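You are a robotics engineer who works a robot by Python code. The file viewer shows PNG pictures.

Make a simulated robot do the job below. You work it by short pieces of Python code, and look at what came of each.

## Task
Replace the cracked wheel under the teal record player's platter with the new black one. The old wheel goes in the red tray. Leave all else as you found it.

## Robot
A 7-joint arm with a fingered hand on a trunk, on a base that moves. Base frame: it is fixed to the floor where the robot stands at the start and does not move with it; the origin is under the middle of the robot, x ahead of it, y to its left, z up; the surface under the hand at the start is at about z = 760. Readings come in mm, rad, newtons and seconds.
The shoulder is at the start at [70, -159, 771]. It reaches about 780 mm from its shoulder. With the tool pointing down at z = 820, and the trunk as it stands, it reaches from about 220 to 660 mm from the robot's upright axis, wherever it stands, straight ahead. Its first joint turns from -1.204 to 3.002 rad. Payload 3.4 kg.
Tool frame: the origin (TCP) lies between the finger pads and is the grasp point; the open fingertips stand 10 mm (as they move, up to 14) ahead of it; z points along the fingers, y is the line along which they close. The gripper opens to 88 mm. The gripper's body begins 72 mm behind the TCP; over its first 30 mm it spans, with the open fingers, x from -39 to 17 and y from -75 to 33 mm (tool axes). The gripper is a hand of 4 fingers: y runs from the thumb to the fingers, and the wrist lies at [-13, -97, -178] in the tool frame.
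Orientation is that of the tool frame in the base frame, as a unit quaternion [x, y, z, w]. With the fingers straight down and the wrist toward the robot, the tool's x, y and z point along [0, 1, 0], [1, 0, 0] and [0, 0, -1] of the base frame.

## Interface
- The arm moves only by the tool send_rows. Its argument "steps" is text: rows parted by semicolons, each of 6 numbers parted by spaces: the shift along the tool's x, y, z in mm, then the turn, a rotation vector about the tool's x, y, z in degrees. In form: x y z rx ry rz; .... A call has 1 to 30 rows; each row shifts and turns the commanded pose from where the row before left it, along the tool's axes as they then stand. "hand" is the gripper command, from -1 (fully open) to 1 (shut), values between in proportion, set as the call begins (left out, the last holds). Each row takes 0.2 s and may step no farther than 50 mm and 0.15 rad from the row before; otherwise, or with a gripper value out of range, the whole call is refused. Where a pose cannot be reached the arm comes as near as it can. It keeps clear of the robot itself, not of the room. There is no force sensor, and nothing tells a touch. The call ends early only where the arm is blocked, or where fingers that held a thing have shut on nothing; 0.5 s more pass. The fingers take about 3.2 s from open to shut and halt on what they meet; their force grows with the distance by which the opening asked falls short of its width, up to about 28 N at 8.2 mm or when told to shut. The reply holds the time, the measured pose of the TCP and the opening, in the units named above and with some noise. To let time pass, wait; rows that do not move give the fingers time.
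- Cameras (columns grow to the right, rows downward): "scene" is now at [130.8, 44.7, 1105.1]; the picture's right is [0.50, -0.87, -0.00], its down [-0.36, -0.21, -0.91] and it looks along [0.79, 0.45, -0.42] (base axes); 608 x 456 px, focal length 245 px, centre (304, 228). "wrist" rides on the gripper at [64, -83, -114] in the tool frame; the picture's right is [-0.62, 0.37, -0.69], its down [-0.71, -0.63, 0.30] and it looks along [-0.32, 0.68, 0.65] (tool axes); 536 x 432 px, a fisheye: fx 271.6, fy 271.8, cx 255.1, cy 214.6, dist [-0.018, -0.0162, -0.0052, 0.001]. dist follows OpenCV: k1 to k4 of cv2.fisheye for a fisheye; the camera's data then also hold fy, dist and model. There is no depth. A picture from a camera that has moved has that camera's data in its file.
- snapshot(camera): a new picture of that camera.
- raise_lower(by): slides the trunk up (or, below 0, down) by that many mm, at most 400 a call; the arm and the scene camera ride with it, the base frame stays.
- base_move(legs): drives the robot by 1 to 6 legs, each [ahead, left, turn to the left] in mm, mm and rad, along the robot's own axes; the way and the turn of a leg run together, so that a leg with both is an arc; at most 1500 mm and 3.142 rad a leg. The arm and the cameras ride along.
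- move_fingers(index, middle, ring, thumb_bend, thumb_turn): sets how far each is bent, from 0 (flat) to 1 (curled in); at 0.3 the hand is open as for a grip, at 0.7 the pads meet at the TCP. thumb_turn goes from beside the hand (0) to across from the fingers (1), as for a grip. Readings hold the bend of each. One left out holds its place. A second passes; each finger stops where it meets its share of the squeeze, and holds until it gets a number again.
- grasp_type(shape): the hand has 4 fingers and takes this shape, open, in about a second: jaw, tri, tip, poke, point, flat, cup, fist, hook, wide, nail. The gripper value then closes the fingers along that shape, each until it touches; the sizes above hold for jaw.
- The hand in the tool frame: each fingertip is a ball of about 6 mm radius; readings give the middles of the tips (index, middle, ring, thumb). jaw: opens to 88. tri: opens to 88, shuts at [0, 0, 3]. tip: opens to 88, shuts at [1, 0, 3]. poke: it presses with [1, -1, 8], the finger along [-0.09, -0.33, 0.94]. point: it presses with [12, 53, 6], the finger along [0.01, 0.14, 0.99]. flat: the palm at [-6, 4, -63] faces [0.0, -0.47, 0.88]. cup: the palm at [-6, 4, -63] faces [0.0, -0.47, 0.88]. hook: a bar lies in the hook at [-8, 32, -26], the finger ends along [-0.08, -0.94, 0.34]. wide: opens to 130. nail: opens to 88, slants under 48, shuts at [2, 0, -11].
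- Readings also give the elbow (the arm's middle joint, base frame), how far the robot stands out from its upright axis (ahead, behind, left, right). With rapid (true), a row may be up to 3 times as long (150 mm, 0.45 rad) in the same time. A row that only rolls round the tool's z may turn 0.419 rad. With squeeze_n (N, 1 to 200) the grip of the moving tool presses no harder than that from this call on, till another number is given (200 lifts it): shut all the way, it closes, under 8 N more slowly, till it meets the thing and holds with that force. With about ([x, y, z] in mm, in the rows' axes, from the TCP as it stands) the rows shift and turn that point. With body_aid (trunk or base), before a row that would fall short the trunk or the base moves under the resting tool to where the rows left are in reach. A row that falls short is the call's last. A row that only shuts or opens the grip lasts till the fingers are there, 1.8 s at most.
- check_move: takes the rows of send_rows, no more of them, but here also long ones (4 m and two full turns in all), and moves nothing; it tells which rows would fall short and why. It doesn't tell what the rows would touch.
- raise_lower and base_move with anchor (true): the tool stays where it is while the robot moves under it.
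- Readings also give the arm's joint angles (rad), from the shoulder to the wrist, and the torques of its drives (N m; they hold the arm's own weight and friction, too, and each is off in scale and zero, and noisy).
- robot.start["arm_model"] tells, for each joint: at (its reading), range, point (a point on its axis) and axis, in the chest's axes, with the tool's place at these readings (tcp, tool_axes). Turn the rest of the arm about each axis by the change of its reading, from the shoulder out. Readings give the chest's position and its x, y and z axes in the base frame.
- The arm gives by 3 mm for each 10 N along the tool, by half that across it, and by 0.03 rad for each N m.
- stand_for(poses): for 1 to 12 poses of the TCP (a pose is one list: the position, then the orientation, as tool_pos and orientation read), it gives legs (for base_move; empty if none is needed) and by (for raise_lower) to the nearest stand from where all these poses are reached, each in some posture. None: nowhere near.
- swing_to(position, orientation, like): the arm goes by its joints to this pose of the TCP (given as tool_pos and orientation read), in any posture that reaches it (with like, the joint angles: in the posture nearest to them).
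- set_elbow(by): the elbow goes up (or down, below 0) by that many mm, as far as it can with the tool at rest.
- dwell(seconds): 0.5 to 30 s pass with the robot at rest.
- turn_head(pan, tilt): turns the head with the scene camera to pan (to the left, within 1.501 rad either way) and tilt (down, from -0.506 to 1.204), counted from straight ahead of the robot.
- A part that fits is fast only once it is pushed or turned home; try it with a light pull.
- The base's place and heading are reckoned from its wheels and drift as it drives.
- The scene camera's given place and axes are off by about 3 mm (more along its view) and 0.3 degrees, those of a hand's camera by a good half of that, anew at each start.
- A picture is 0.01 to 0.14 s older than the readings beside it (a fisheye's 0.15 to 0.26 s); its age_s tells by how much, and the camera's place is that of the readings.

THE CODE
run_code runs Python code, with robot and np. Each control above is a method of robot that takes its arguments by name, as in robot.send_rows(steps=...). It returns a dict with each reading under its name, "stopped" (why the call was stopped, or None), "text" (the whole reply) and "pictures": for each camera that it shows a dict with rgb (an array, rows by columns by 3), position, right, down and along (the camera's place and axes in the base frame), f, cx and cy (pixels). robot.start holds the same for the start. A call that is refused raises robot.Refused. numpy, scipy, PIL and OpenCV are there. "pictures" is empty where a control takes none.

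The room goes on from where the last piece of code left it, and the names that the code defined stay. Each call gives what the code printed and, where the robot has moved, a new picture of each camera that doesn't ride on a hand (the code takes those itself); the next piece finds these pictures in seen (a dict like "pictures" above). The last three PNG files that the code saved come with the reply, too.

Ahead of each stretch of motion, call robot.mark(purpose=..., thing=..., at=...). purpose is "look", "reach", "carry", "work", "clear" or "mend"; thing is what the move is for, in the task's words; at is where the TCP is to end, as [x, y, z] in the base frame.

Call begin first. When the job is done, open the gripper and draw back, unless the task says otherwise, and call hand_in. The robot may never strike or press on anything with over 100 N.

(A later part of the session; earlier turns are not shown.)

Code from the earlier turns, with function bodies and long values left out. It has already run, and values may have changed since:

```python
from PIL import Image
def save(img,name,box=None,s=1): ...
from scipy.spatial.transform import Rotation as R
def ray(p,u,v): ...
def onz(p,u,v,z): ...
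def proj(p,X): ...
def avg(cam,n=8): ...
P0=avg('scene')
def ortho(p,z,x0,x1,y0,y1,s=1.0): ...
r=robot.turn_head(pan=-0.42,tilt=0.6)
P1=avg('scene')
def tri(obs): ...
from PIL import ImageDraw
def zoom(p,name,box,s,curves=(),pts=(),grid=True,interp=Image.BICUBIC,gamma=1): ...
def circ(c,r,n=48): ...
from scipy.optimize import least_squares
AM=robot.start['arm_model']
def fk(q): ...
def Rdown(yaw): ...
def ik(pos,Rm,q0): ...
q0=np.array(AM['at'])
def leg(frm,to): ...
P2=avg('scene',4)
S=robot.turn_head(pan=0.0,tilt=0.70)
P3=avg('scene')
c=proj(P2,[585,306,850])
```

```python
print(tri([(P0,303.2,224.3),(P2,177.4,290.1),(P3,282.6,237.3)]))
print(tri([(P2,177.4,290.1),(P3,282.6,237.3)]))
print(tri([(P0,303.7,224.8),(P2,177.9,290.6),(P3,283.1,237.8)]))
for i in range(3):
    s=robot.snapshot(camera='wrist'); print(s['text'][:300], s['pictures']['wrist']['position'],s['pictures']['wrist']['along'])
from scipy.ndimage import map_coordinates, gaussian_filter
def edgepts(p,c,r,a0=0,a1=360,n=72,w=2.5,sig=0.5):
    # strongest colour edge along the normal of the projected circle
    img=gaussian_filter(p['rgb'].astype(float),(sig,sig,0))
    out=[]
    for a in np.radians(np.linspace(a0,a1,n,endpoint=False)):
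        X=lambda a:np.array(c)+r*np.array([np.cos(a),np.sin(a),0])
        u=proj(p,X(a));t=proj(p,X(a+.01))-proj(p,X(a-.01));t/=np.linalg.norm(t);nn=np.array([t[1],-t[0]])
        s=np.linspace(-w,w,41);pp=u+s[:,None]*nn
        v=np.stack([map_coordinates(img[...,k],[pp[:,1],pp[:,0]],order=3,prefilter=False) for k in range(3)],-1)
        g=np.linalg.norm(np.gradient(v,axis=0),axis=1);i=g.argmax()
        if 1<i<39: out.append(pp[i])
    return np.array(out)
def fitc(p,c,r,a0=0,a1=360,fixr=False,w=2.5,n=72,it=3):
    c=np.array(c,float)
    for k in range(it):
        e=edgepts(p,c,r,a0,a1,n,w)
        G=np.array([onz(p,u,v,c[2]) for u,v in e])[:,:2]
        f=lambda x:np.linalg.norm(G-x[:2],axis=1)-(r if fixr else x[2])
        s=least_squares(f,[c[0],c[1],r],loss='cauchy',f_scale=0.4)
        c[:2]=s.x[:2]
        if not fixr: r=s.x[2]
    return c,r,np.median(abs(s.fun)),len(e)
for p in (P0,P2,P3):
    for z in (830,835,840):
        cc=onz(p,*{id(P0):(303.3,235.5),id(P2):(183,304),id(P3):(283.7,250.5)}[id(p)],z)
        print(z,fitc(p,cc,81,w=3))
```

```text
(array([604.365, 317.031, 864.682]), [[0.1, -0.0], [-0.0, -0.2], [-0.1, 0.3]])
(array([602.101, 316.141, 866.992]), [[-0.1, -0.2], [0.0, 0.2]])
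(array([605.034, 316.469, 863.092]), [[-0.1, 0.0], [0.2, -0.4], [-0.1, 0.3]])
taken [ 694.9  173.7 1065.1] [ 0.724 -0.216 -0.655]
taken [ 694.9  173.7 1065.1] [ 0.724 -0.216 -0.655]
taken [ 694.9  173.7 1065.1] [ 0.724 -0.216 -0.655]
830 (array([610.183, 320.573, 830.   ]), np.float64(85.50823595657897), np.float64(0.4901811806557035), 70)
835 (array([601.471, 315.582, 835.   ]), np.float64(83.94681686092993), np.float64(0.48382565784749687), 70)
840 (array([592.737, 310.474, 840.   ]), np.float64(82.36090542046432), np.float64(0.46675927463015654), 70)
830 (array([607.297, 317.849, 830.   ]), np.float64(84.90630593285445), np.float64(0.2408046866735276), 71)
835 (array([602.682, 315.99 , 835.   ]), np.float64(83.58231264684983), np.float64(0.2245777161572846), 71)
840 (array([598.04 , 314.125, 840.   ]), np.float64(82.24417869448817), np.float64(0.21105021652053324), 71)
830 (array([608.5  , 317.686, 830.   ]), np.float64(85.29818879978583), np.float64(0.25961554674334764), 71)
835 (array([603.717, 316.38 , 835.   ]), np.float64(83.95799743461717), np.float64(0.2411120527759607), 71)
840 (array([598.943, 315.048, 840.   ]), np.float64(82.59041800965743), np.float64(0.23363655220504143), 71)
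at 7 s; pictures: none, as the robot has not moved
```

```python
def pose(S): return np.array(S['tool_pos'],float),R.from_quat(S['orientation']).as_matrix()
CMD=[np.array(S['tool_pos'],float),pose(S)[1]]
def mkrows(p0,R0,wps,step=35,astep=0.13):
    rows=[];p=np.array(p0,float);Rm=R0
    for wp in wps:
        p1=np.array(wp[0],float);R1=wp[1] if wp[1] is not None else Rm; st=wp[2] if len(wp)>2 else step
        rv=R.from_matrix(Rm.T@R1).as_rotvec()
        n=int(max(1,np.ceil(np.linalg.norm(p1-p)/st-1e-6),np.ceil(np.linalg.norm(rv)/astep)))
        d=(p1-p)/n
        for i in range(n):
            rows.append(np.r_[Rm.T@d,np.degrees(rv/n)]); Rm=Rm@R.from_rotvec(rv/n).as_matrix()
        p=p1
    return rows,p,Rm
def txt(rows): return '; '.join(' '.join('%.3f'%v for v in r) for r in rows)
def brief(S):
    p,Rm=pose(S)
    print('t',S['time_s'],'stop',S['stopped'],'pos',p,'cmd',CMD[0],'roterr',np.degrees(R.from_matrix(Rm@CMD[1].T).as_rotvec()).round(2),'w',S['width'])
    print('  tips',S['fingertips'],'bend',S['bend']);print('  q',S['joint angles'],'tau',S['joint torques'],'chest',S['chest position'],'elbow',S['elbow'])
def go(wps,hand=None,extra=0,**kw):
    global S
    rows,p,Rm=mkrows(CMD[0],CMD[1],wps)
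    rows+= [np.zeros(6)]*extra
    if hand is not None: kw['hand']=float(hand)
    S=robot.send_rows(steps=txt(rows),**kw)
    CMD[0],CMD[1]=p,Rm
    if S['stopped']: print(S['text']); CMD[0],CMD[1]=pose(S)
    brief(S); return S
def chk(wps):
    rows,p,Rm=mkrows(CMD[0],CMD[1],wps); print(len(rows),robot.check_move(steps=txt(rows))['text'])
def hw(w): return 1-2*w/88.
RW=Rdown(62)
chk([((605,317,905),RW),((605,317,858),RW)])
robot.mark(purpose='reach',thing='brass cap on the platter',at=[605,317,860])
S=robot.grasp_type(shape='tri'); brief(S)
go([((630,292,930),Rdown(56)),((605,317,900),RW,25)],hand=hw(52))
W1=avg('wrist',4);P4=avg('scene',4);S1=S
cs=[circ((605,317,864),14),circ((605,317,832.5),84.6)]
zoom(W1,'a.png',(0,0,536,432),2,cs)
zoom(P4,'b.png',(200,100,400,320),5,cs,[pose(S)[0]+pose(S)[1]@t for t in np.array(S['fingertips'])])
```

```text
10 every row is in reach
fingertips at the last pose, as now bent (base frame): [[623.0, 364.0, 856.0], [636.0, 358.0, 855.0], [648.0, 351.0, 858.0], [581.0, 274.0, 857.0]]
t 7.5 stop None pos [785.5 122.9 949.2] cmd [785.6 123.  949.2] roterr [0. 0. 0.] w 86.5
  tips [[7.1, 49.1, 2.6], [-6.6, 50.2, 2.6], [-20.6, -6.1, -42.8], [-0.6, -50.5, 1.0]] bend [0.31, 0.3, 0.93, 0.3, 0.97]
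  q [2.752, 0.009, -0.124, 1.112, 0.122, -1.0, -0.136] tau [9.4, -1.14, 1.02, -5.64, 0.01, 0.5, 0.24] chest [176.3, 214.1, 831.1] elbow [404.1, 83.5, 1080.5]
t 9.9 stop None pos [602.7 316.5 901.2] cmd [605. 317. 900.] roterr [-0.06 -0.22 -0.02] w 52.2
  tips [[6.8, 32.1, 2.8], [-6.6, 32.5, 2.9], [-21.1, -6.2, -45.5], [-0.4, -32.9, 3.3]] bend [0.46, 0.47, 0.95, 0.46, 0.99]
  q [2.896, 0.318, 0.686, 1.71, -0.223, -0.822, -0.305] tau [6.2, 0.46, 4.03, -5.13, -0.01, 0.47, 0.19] chest [176.1, 214.1, 831.2] elbow [366.1, 11.3, 1087.9]
at 10 s; pictures: scene, a.png, b.png
```

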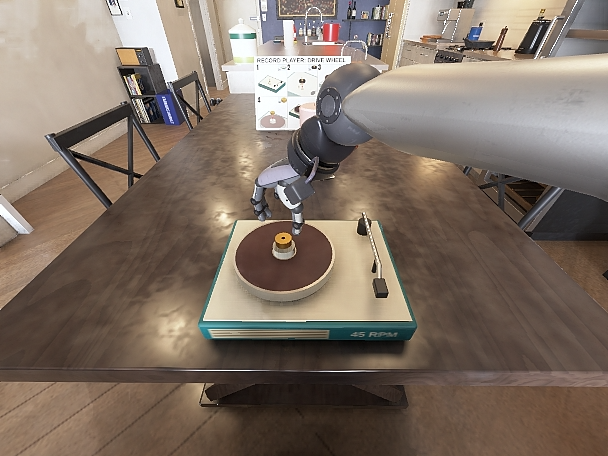

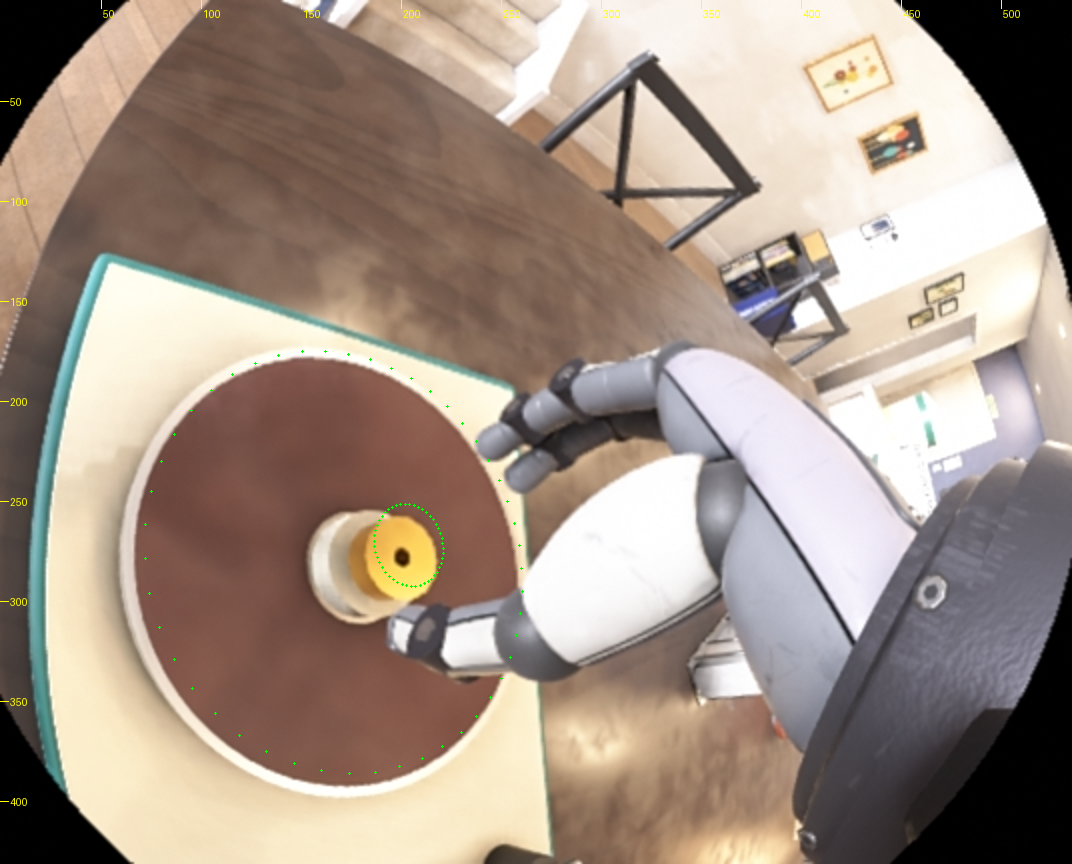

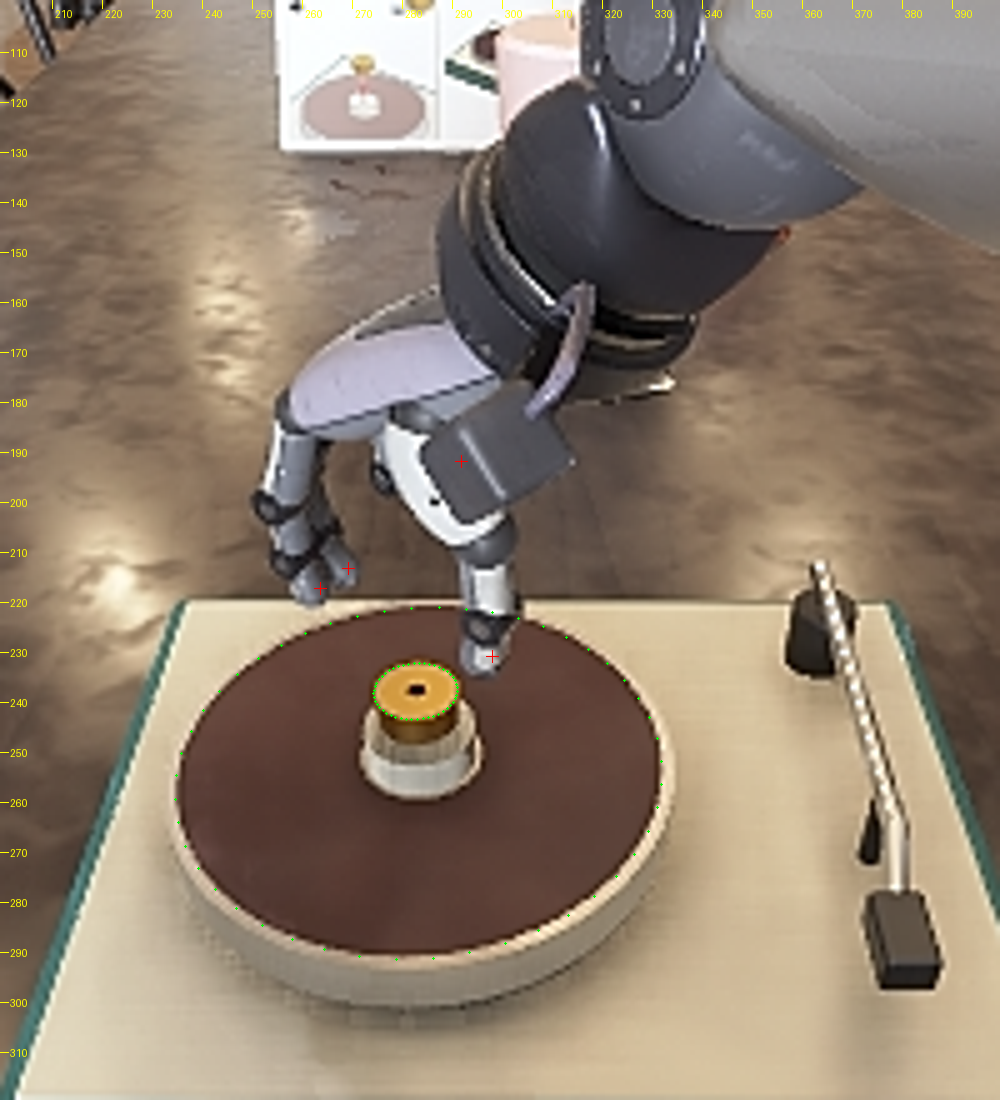

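```python
def tips(S): p,Rm=pose(S); return [p+Rm@t for t in np.array(S['fingertips'])]
def ball(p,c,r=6,n=24):
    d=c-p['position'];d/=np.linalg.norm(d);a=np.cross(d,[0,0,1.]);a/=np.linalg.norm(a);b=np.cross(d,a)
    t=np.linspace(0,2*np.pi,n,endpoint=False); return c+r*(np.cos(t)[:,None]*a+np.sin(t)[:,None]*b)
T=tips(S)
zoom(W1,'a.png',(140,190,290,340),7,[ball(W1,T[i]) for i in (0,1,3)],[T[i] for i in (0,1,3)])
zoom(P4,'b.png',(240,190,315,265),14,[ball(P4,T[i]) for i in (0,1,3)],[T[i] for i in (0,1,3)])
p,Rm=pose(S); print(Rm.T@(W1['position']-p),Rm.T@W1['right'],Rm.T@W1['down'],Rm.T@W1['along'])
for z in (826,830,834): print(fitc(W1,onz(W1,*proj(W1,(604,311,832)),z),85,a0=40,a1=290,w=5))
print(tri([(W1,200.4,278),(P4,282.7,237.4)]))
```

```text
[  62.198  -82.494 -113.822] [-0.622  0.367 -0.691] [-0.712 -0.632  0.305] [-0.325  0.682  0.655]
(array([605.823, 313.424, 826.   ]), np.float64(87.94233913300886), np.float64(0.03926675718832939), 72)
(array([603.749, 312.569, 830.   ]), np.float64(86.07468648087831), np.float64(0.032006384423894474), 72)
(array([601.68 , 311.705, 834.   ]), np.float64(84.19509885883656), np.float64(0.015415805581902475), 72)
(array([597.706, 312.647, 871.191]), [[0.5, -3.5], [1.3, 0.3]])
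at 10 s; pictures: a.png, b.png
```

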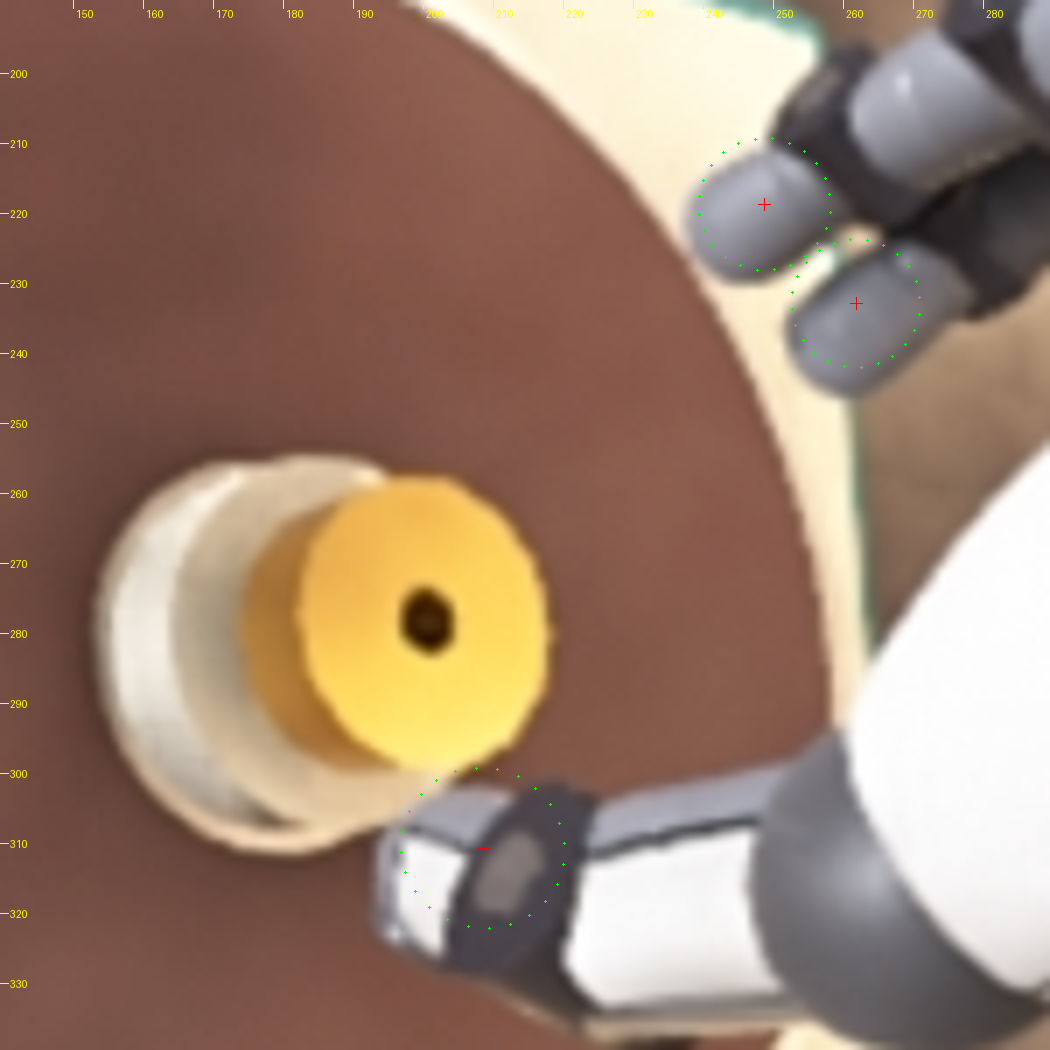

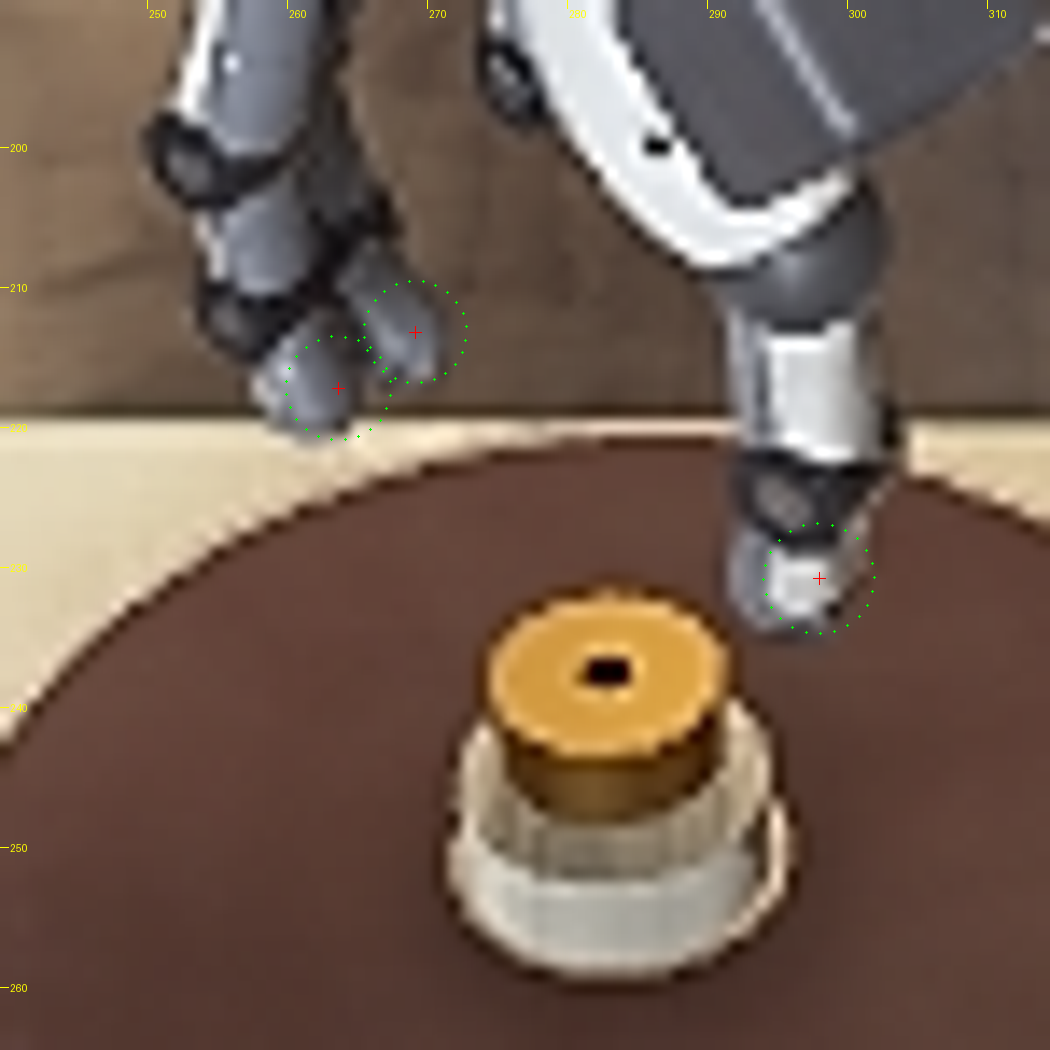

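```python
WOFF=np.array([1.06,-1.77,0.]); SOFF=np.array([2.4,-0.6,0.])
def cal(p):
    if 'raw' in p: p=p['raw']
    q=dict(p); q['raw']=p
    o=WOFF if p.get('model')=='fisheye' else SOFF
    q['position']=p['position']+o[0]*p['right']+o[1]*p['down']+o[2]*p['along']
    if p.get('model')!='fisheye': q['cx']=p['cx']-.5;q['cy']=p['cy']-.5
    return q
W1=cal(W1);P4=cal(P4);P3=cal(P3);P2=cal(P2);P0=cal(P0)
print(tri([(W1,200.5,278.3),(P4,282.7,237.4)]))
print(tri([(W1,200.5,278.3),(P4,282.7,237.4),(P2,177.4,290.1)]))
print(tri([(W1,200.5,278.3),(P4,282.7,237.4),(P2,177.4,290.1),(P0,303.2,224.3)]))
for z in (832,836,840):
    for p in (W1,P4,P2):
        print(fitc(p,onz(p,*proj(p,(603,314,834)),z),84,a0=40 if p is W1 else 0,a1=290 if p is W1 else 360,w=3))
```

```text
(array([599.282, 312.193, 870.184]), [[-0.0, 0.3], [-0.1, -0.0]])
(array([600.556, 312.695, 868.036]), [[-0.1, 0.4], [-0.2, 0.4], [-0.1, -0.5]])
(array([602.982, 313.281, 865.371]), [[0.8, 0.7], [-0.1, 0.6], [0.3, -0.4], [-0.3, -0.1]])
(array([603.528, 314.023, 832.   ]), np.float64(85.69953036485636), np.float64(0.10474393620190625), 72)
(array([606.824, 313.841, 832.   ]), np.float64(84.6153440993115), np.float64(0.2239475941329374), 71)
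(array([604.356, 314.029, 832.   ]), np.float64(84.26333172407345), np.float64(0.2057187974767345), 71)
(array([601.477, 313.16 , 836.   ]), np.float64(83.84742417758055), np.float64(0.061135515285499764), 72)
(array([603.01 , 312.786, 836.   ]), np.float64(83.53167145736582), np.float64(0.25824253515268936), 71)
(array([600.682, 312.548, 836.   ]), np.float64(83.21139682938477), np.float64(0.16271332914175218), 71)
(array([599.394, 312.324, 840.   ]), np.float64(81.97933465551755), np.float64(0.05544403931210695), 72)
(array([599.224, 311.741, 840.   ]), np.float64(82.44681467409964), np.float64(0.18747318149478076), 71)
(array([597.002, 311.067, 840.   ]), np.float64(82.1542823844769), np.float64(0.16014442503180248), 71)
at 10 s; pictures: none, as the robot has not moved
```

```python
print(fitc(W1,(600.5,312.6,868.5),13.7,w=2.5))
print('hubtop',fitc(W1,(600.5,312.6,854),18,a0=110,a1=270,w=2.5))
print('capbottom',fitc(W1,(600.5,312.6,854),12,a0=140,a1=260,w=2.5))
print('mathole',fitc(W1,(600.5,312.6,838),20.5,a0=120,a1=290,w=2.5))
cs=[circ((600.5,312.6,868.5),14,30),circ((600.5,312.6,854),18.5,30),circ((600.5,312.6,854),14,30),circ((600.5,312.6,838),18.5,30)]
zoom(W1,'a.png',(140,240,230,325),11,cs)
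zoom(P0,'b.png',(285,212,325,250),24,cs)
```

```text
(array([600.576, 312.81 , 868.5  ]), np.float64(13.809416793128738), np.float64(0.09901871780108351), 69)
hubtop (array([599.919, 312.429, 854.   ]), np.float64(18.931654271868048), np.float64(0.10090507619523414), 60)
capbottom (array([601.65 , 313.195, 854.   ]), np.float64(13.483479691821994), np.float64(0.08813510874203612), 72)
mathole (array([601.022, 312.98 , 838.   ]), np.float64(21.116893110678163), np.float64(0.10215389624364768), 72)
at 10 s; pictures: a.png, b.png
```

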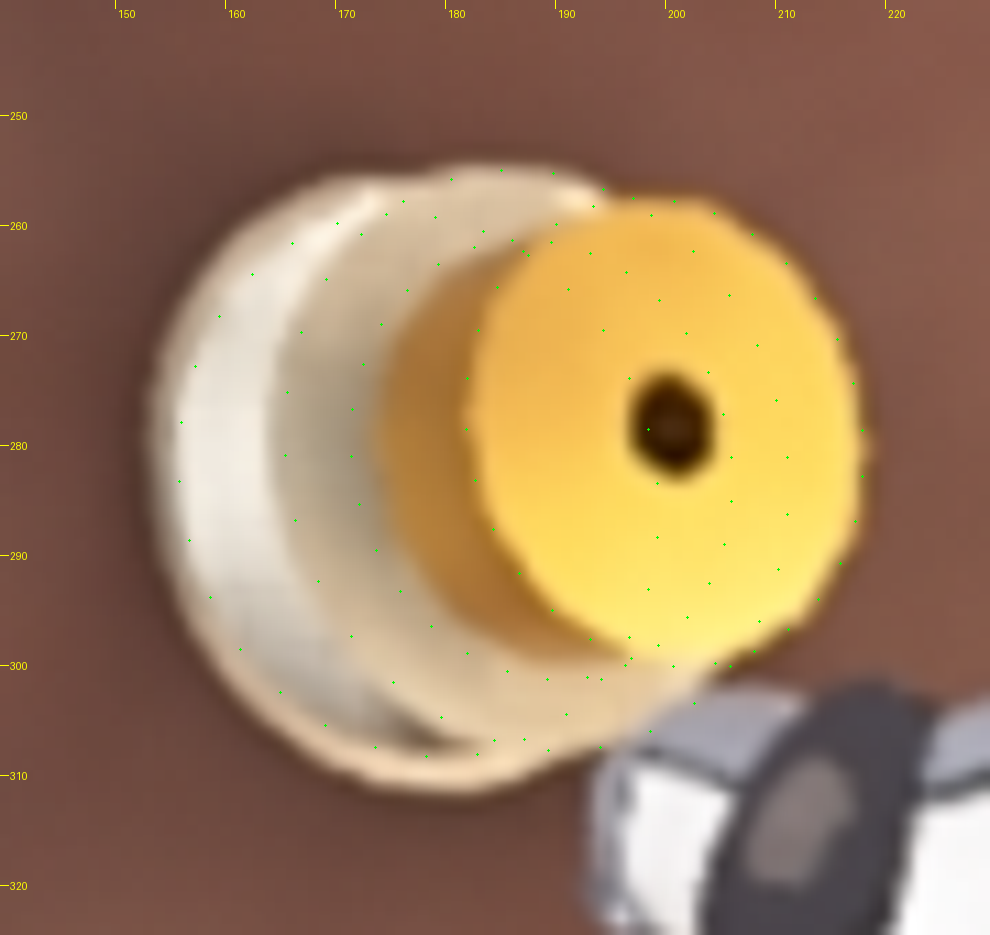

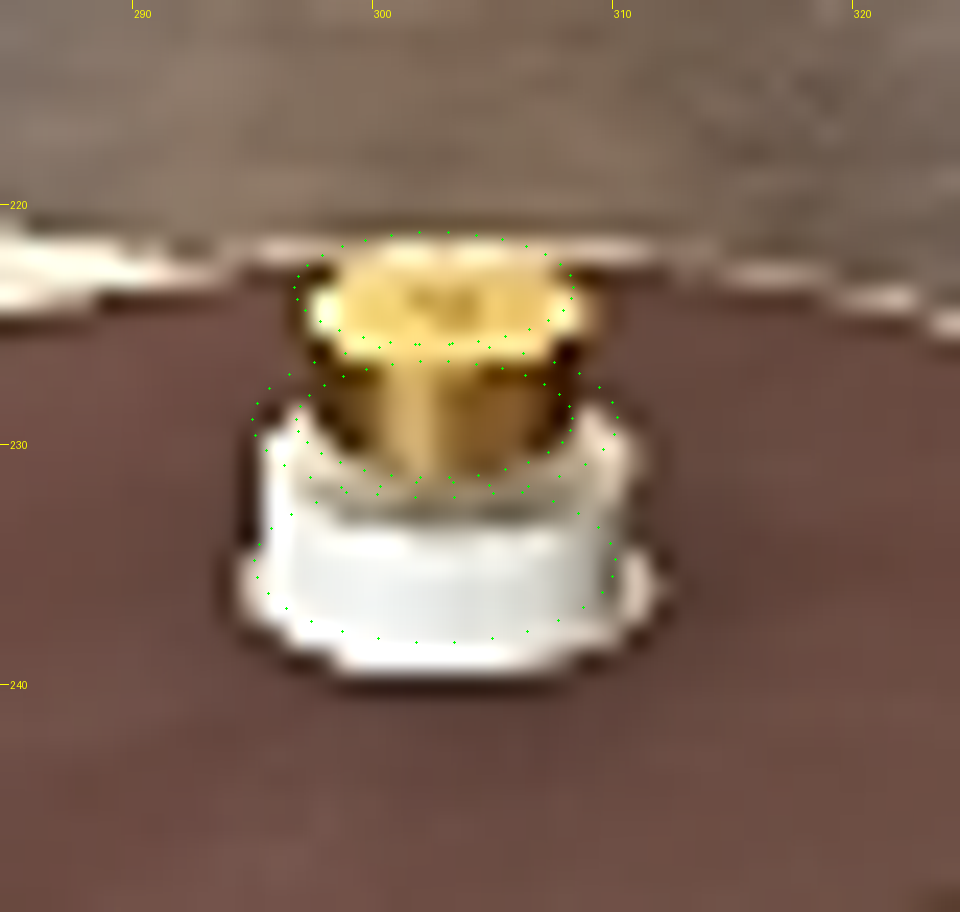

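```python
def sync(): CMD[0]=pose(S)[0]
AX=np.array([600.5,312.6])
sync()
tgt=np.r_[AX,864]-0.6*RW[:,1]
go([(tgt+[0,0,14],RW,24),(tgt,RW,8)],hand=hw(42))
def look(n=3):
    return cal(avg('wrist',n)),cal(avg('scene',n))
W2,P5=look();S2=S
T=tips(S)
print(fitc(W2,(600.5,312.6,868.5),13.8,a0=0,a1=200,w=4))
print(fitc(W2,(600.5,312.6,838),83,a0=70,a1=260,w=4))
zoom(W2,'a.png',(130,180,320,350),6,[ball(W2,T[i]) for i in (0,1,3)]+[circ((*AX,868.5),13.8)])
zoom(P5,'b.png',(245,205,320,275),14,[ball(P5,T[i]) for i in (0,1,3)])
```

```text
t 11.1 stop None pos [600.9 313.7 862.8] cmd [600.218 312.07  864.   ] roterr [ 0.08 -0.14 -0.02] w 41.4
  tips [[6.4, 27.3, 3.4], [-7.5, 26.7, 3.3], [-21.1, -6.2, -45.5], [0.3, -27.2, 2.5]] bend [0.51, 0.51, 0.95, 0.51, 1.0]
  q [2.866, 0.36, 0.682, 1.827, -0.3, -0.712, -0.269] tau [6.65, -0.77, 3.82, -4.96, 0.03, 0.47, 0.22] chest [176.1, 214.1, 830.9] elbow [376.9, 3.6, 1083.3]
(array([600.997, 313.053, 868.5  ]), np.float64(13.71872759548601), np.float64(0.02228981901920868), 71)
(array([600.808, 312.705, 838.   ]), np.float64(83.56784028072522), np.float64(0.013400439233613781), 72)
at 11 s; pictures: scene, a.png, b.png
```

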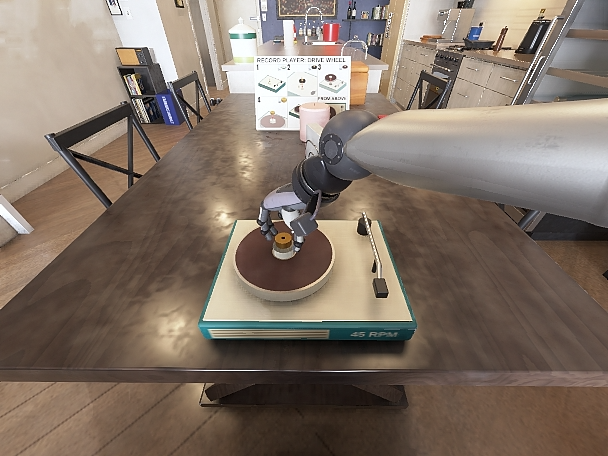

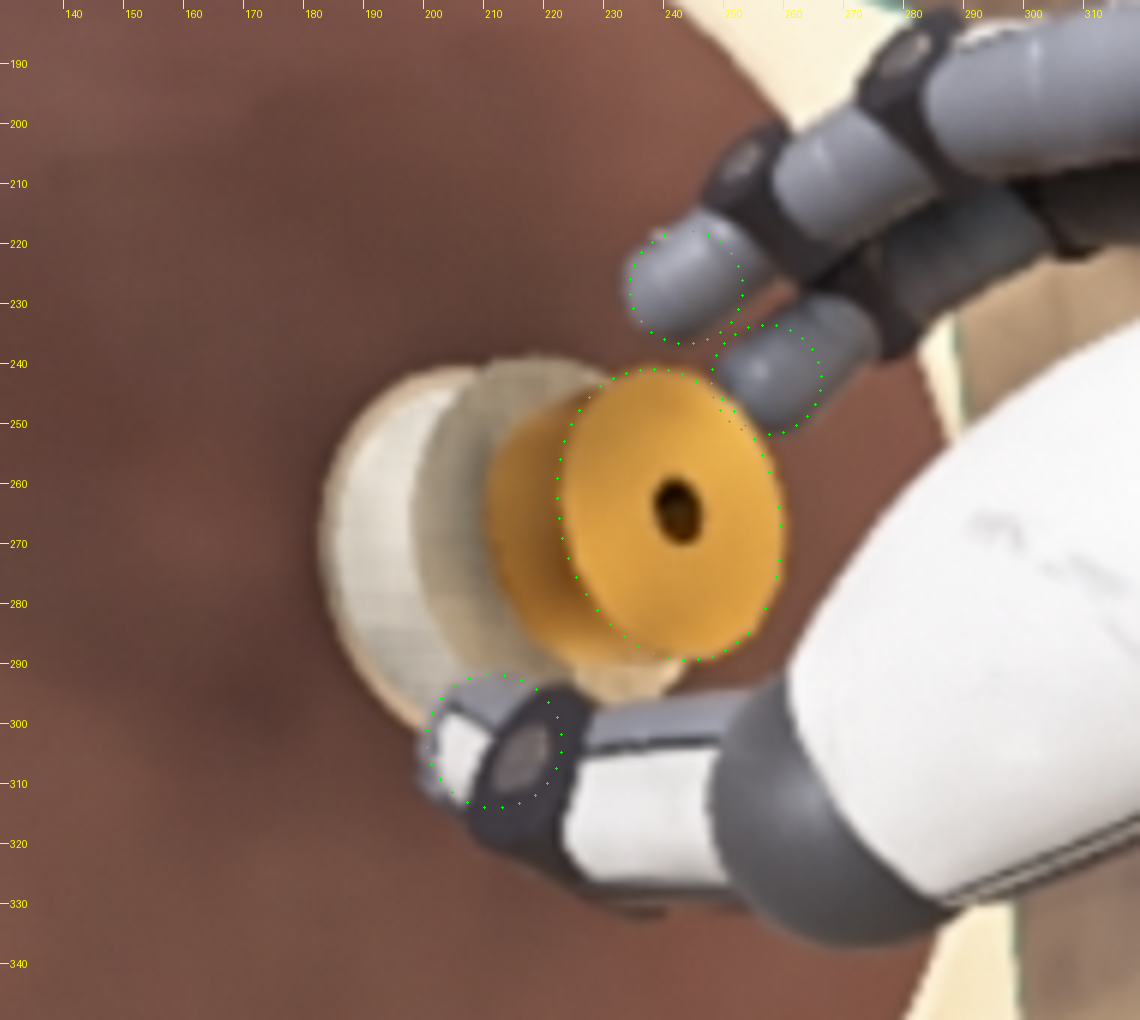

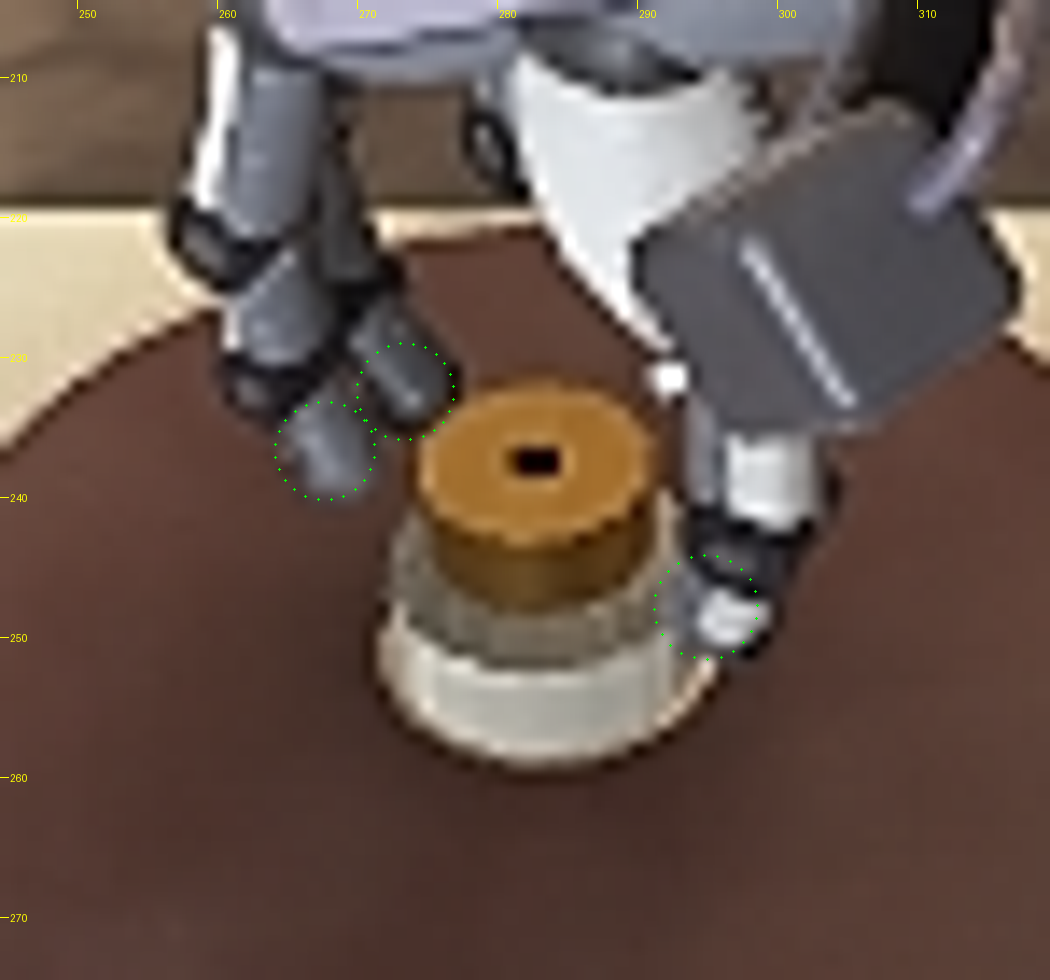

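```python
AX=np.array([600.7,312.8])
go([(CMD[0]+[-0.3,-1.0,1.0],RW)],hand=1,extra=4,squeeze_n=20)
W3,P6=look();S3=S
T=tips(S)
print(fitc(W3,(600.5,312.6,868.5),13.8,a0=0,a1=200,w=4))
print(fitc(W3,(600.5,312.6,838),83,a0=70,a1=260,w=4))
zoom(W3,'a.png',(130,180,320,350),6,[ball(W3,T[i]) for i in (0,1,3)]+[circ((*AX,868.5),13.8)])
zoom(P6,'b.png',(245,205,320,275),14,[ball(P6,T[i]) for i in (0,1,3)])
```

```text
t 13.4 stop None pos [601.9 311.2 862.8] cmd [599.918 311.07  865.   ] roterr [ 0.08 -0.14 -0.02] w 20.8
  tips [[7.4, 18.3, 2.3], [-7.3, 18.8, 3.4], [-21.2, -6.0, -52.1], [0.5, -14.3, 1.9]] bend [0.59, 0.59, 1.0, 0.62, 1.0]
  q [2.868, 0.361, 0.682, 1.827, -0.3, -0.714, -0.269] tau [8.15, -0.88, 5.71, -4.97, 0.67, 0.42, 0.35] chest [176.8, 213.9, 830.8] elbow [377.2, 0.0, 1081.0]
(array([600.522, 312.769, 868.5  ]), np.float64(13.760179105572693), np.float64(0.17154918114657125), 70)
(array([600.425, 312.66 , 838.   ]), np.float64(83.35587578800966), np.float64(0.004592907584886063), 72)
at 13 s; pictures: scene, a.png, b.png
```

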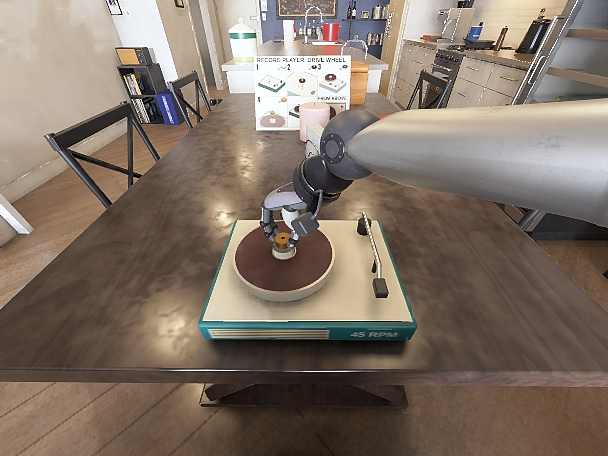

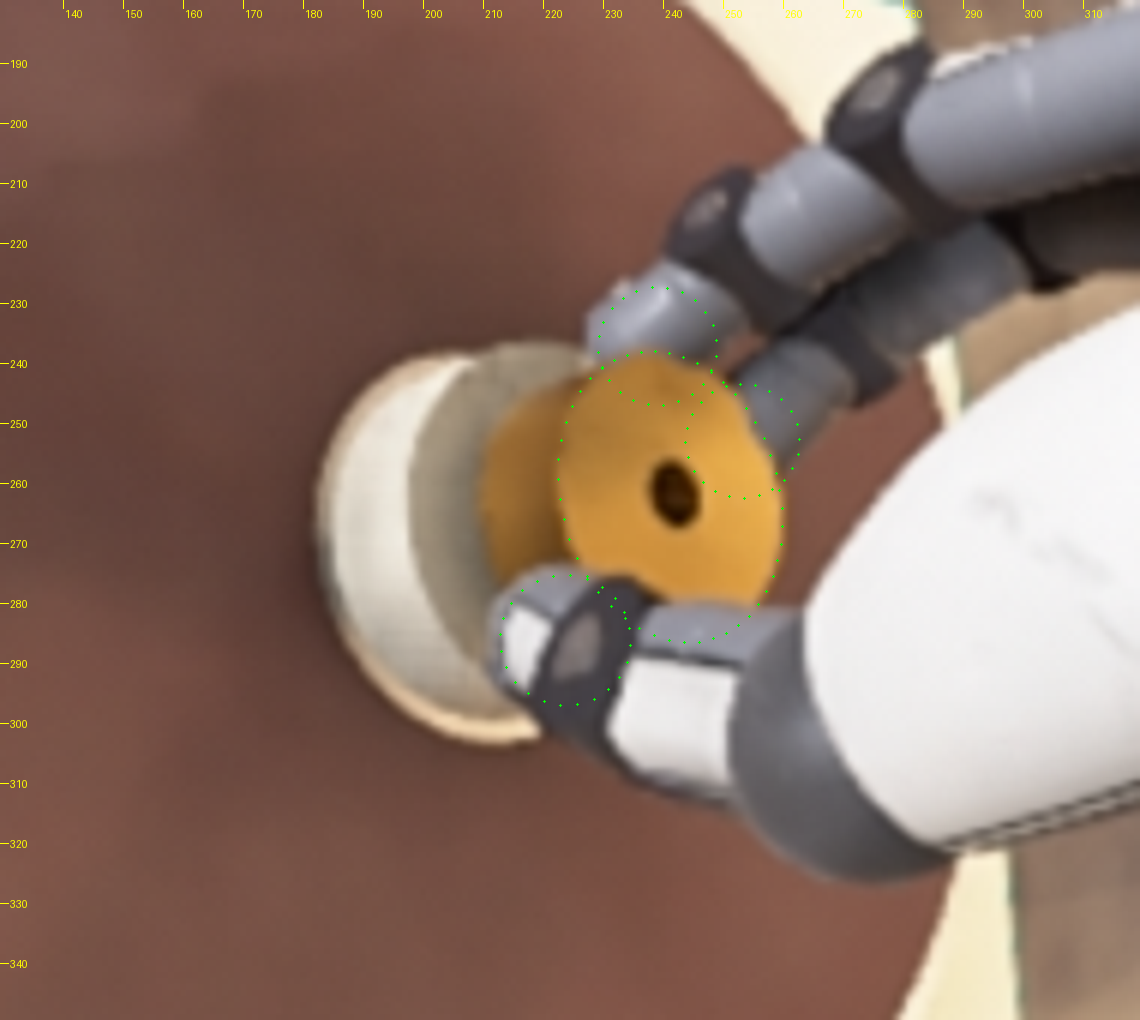

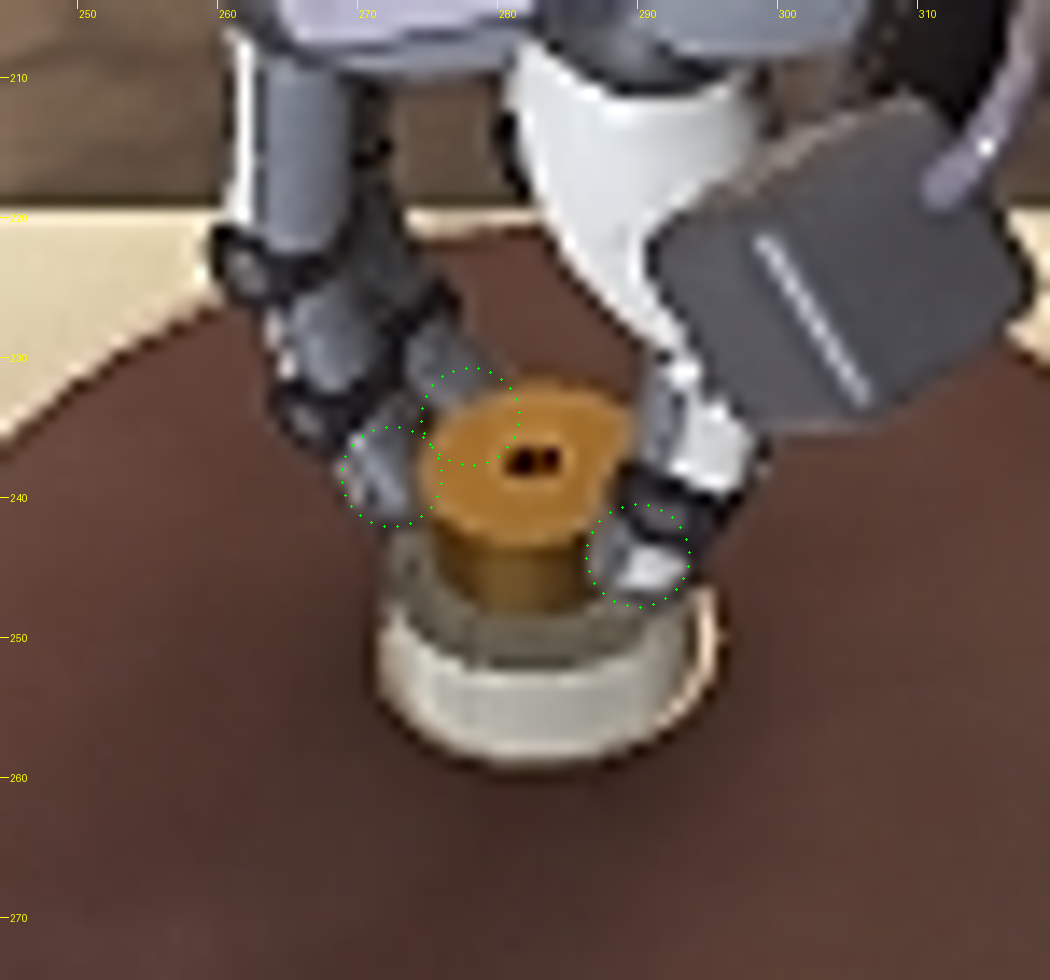

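```python
robot.mark(purpose='work',thing='brass cap, pulled off the spindle',at=[601,312,890])
c0=CMD[0].copy()
go([(c0+[0,0,10],RW,2.5)])
W4,P7=look();S4=S
T=tips(S)
print(fitc(W4,(600.5,312.6,838),83,a0=70,a1=260,w=4))
zoom(W4,'a.png',(130,180,320,350),6,[ball(W4,T[i]) for i in (0,1,3)]+[circ((*AX,868.5),13.8)])
zoom(P7,'b.png',(245,200,320,270),14,[ball(P7,T[i]) for i in (0,1,3)])
```

```text
time_s: 15.3
tool_pos: [600.6, 313.1, 874.9]
orientation: [0.242, 0.97, 0.001, 0.001]
width: 4.4
shape: tri
bend: [0.67, 0.69, 0.97, 0.71, 1.0]
fingertips: [[6.8, 10.0, 2.6], [-7.2, 7.3, 3.2], [-20.6, -5.9, -48.0], [-0.2, -2.9, 1.3]]
joint angles: [2.875, 0.361, 0.691, 1.801, -0.291, -0.747, -0.271]
joint torques: [5.9, -0.14, 3.46, -5.09, -0.08, 0.35, 0.16]
elbow: [374.0, 2.6, 1083.7]
joints allow a turn about the tool's z of: [1.222, -1.92]
trunk travel left (down, up): [-453.0, 387.0]
robot x, y, heading: [173.5, 214.4, 0.157]
stands out: [482.0, 254.0, 257.0, 312.0]
chest position: [176.0, 214.1, 830.9]
chest axes: [[0.9879, 0.1552, -0.0002], [-0.1552, 0.9879, 0.0008], [0.0003, -0.0008, 1.0]]
head pan, tilt: [-0.002, 0.698]
stopped in row 4: the held thing left the tool; the commanded pose is now the measured one
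t 15.3 stop stopped in row 4: the held thing left the tool; the commanded pose is now the measured one pos [600.6 313.1 874.9] cmd [600.6 313.1 874.9] roterr [0. 0. 0.] w 4.4
  tips [[6.8, 10.0, 2.6], [-7.2, 7.3, 3.2], [-20.6, -5.9, -48.0], [-0.2, -2.9, 1.3]] bend [0.67, 0.69, 0.97, 0.71, 1.0]
  q [2.875, 0.361, 0.691, 1.801, -0.291, -0.747, -0.271] tau [5.9, -0.14, 3.46, -5.09, -0.08, 0.35, 0.16] chest [176.0, 214.1, 830.9] elbow [374.0, 2.6, 1083.7]
(array([600.308, 311.651, 838.   ]), np.float64(83.24881124900142), np.float64(0.014952759505625579), 72)
at 15 s; pictures: scene, a.png, b.png
```

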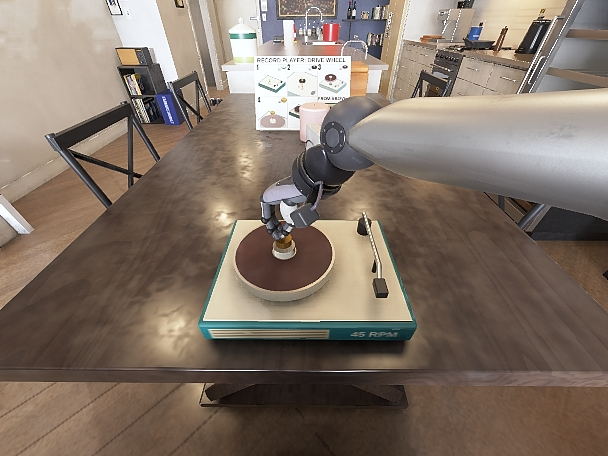

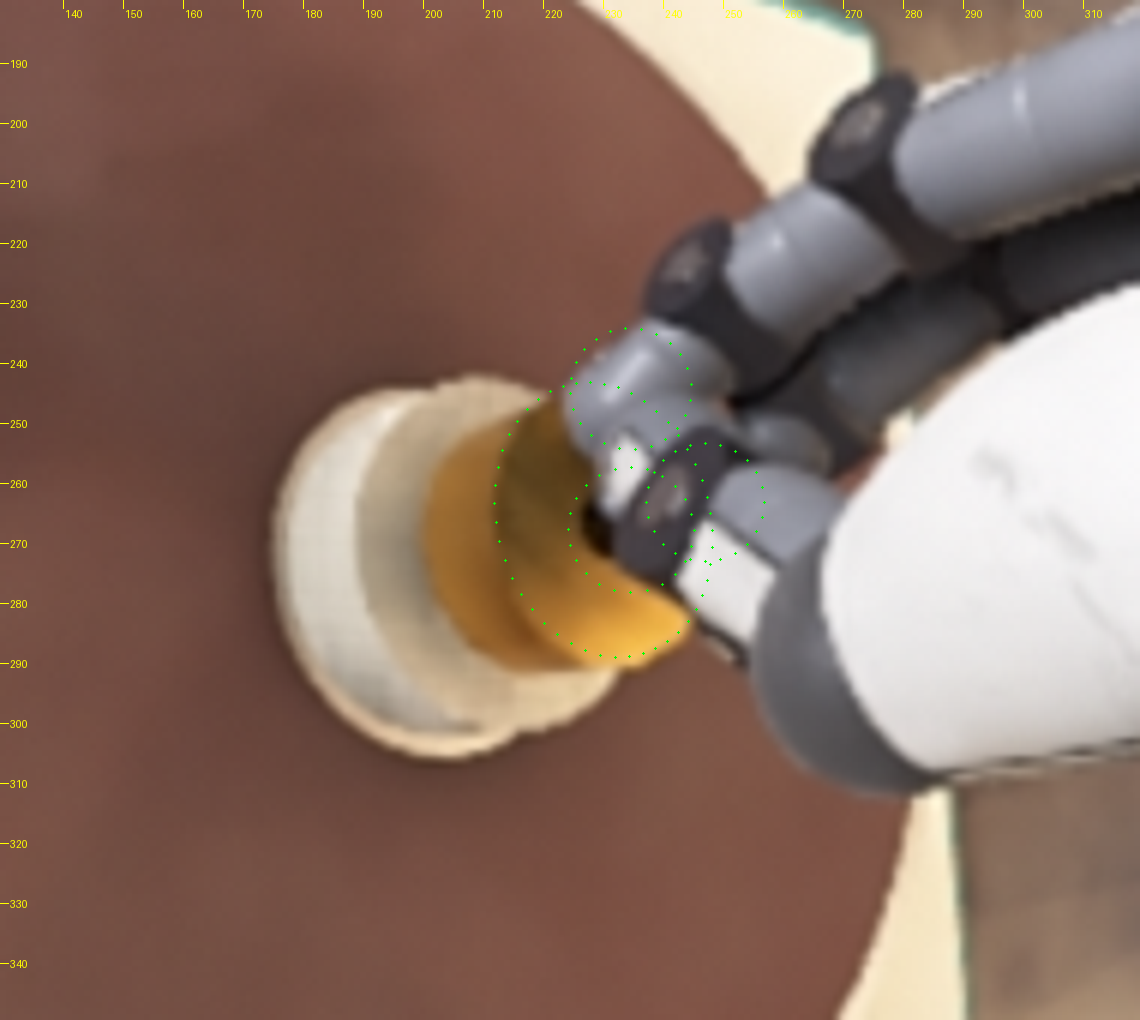

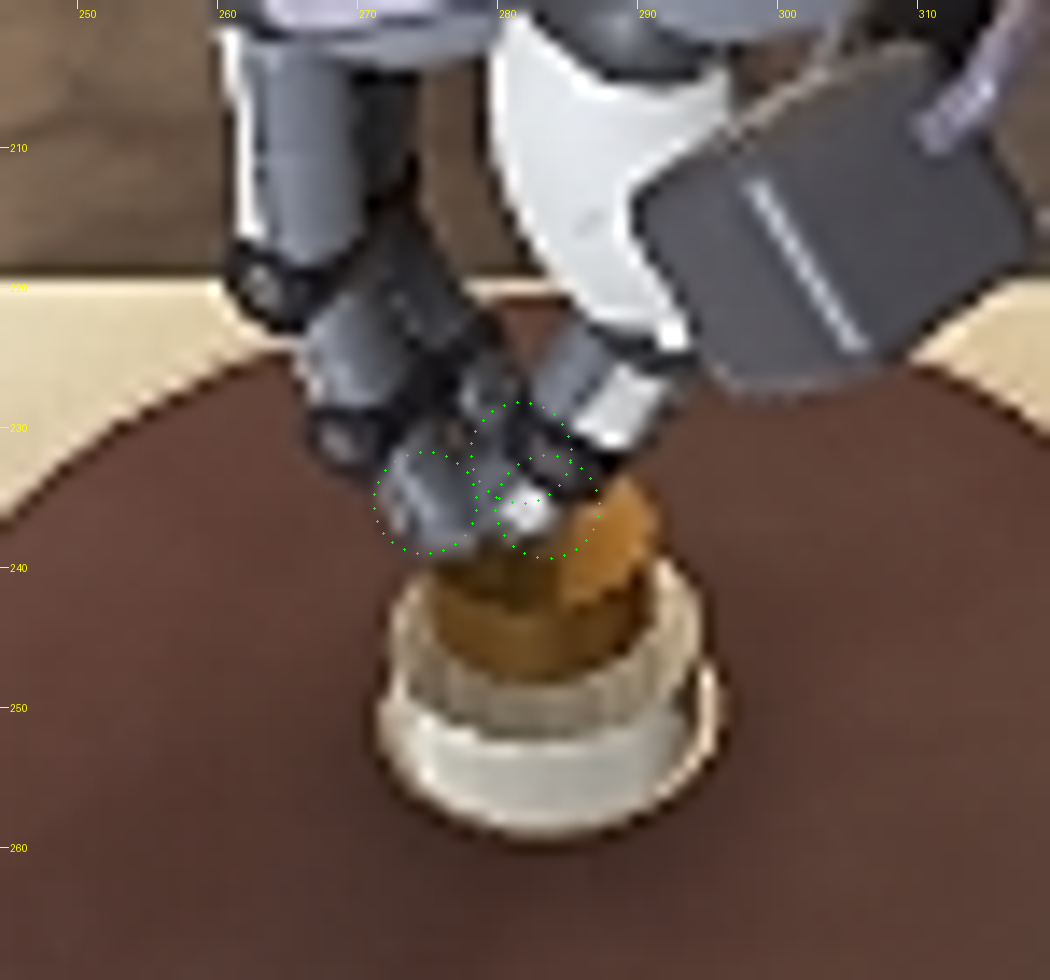

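```python
zoom(P3,'a.png',(252,52,356,134),11,gamma=2.5,interp=Image.LANCZOS)
c=proj(P2,(1440,411,880))
zoom(P2,'b.png',(c[0]-75,c[1]-50,c[0]+65,c[1]+55),8,gamma=2.5,interp=Image.LANCZOS)
print(tri([(W1,200.5,278.3),(W2,242.5,264.6)]))
print(tri([(W2,242.5,264.6),(P5,282.7,237.4)]))
zoom(P3,'c.png',(190,205,430,390),5)
```

```text
(array([599.349, 312.342, 870.136]), [[0.0, 0.1], [-0.0, -0.1]])
(array([599.934, 312.42 , 869.31 ]), [[-0.2, 0.3], [-0.1, -0.1]])
at 15 s; pictures: a.png, b.png, c.png
```

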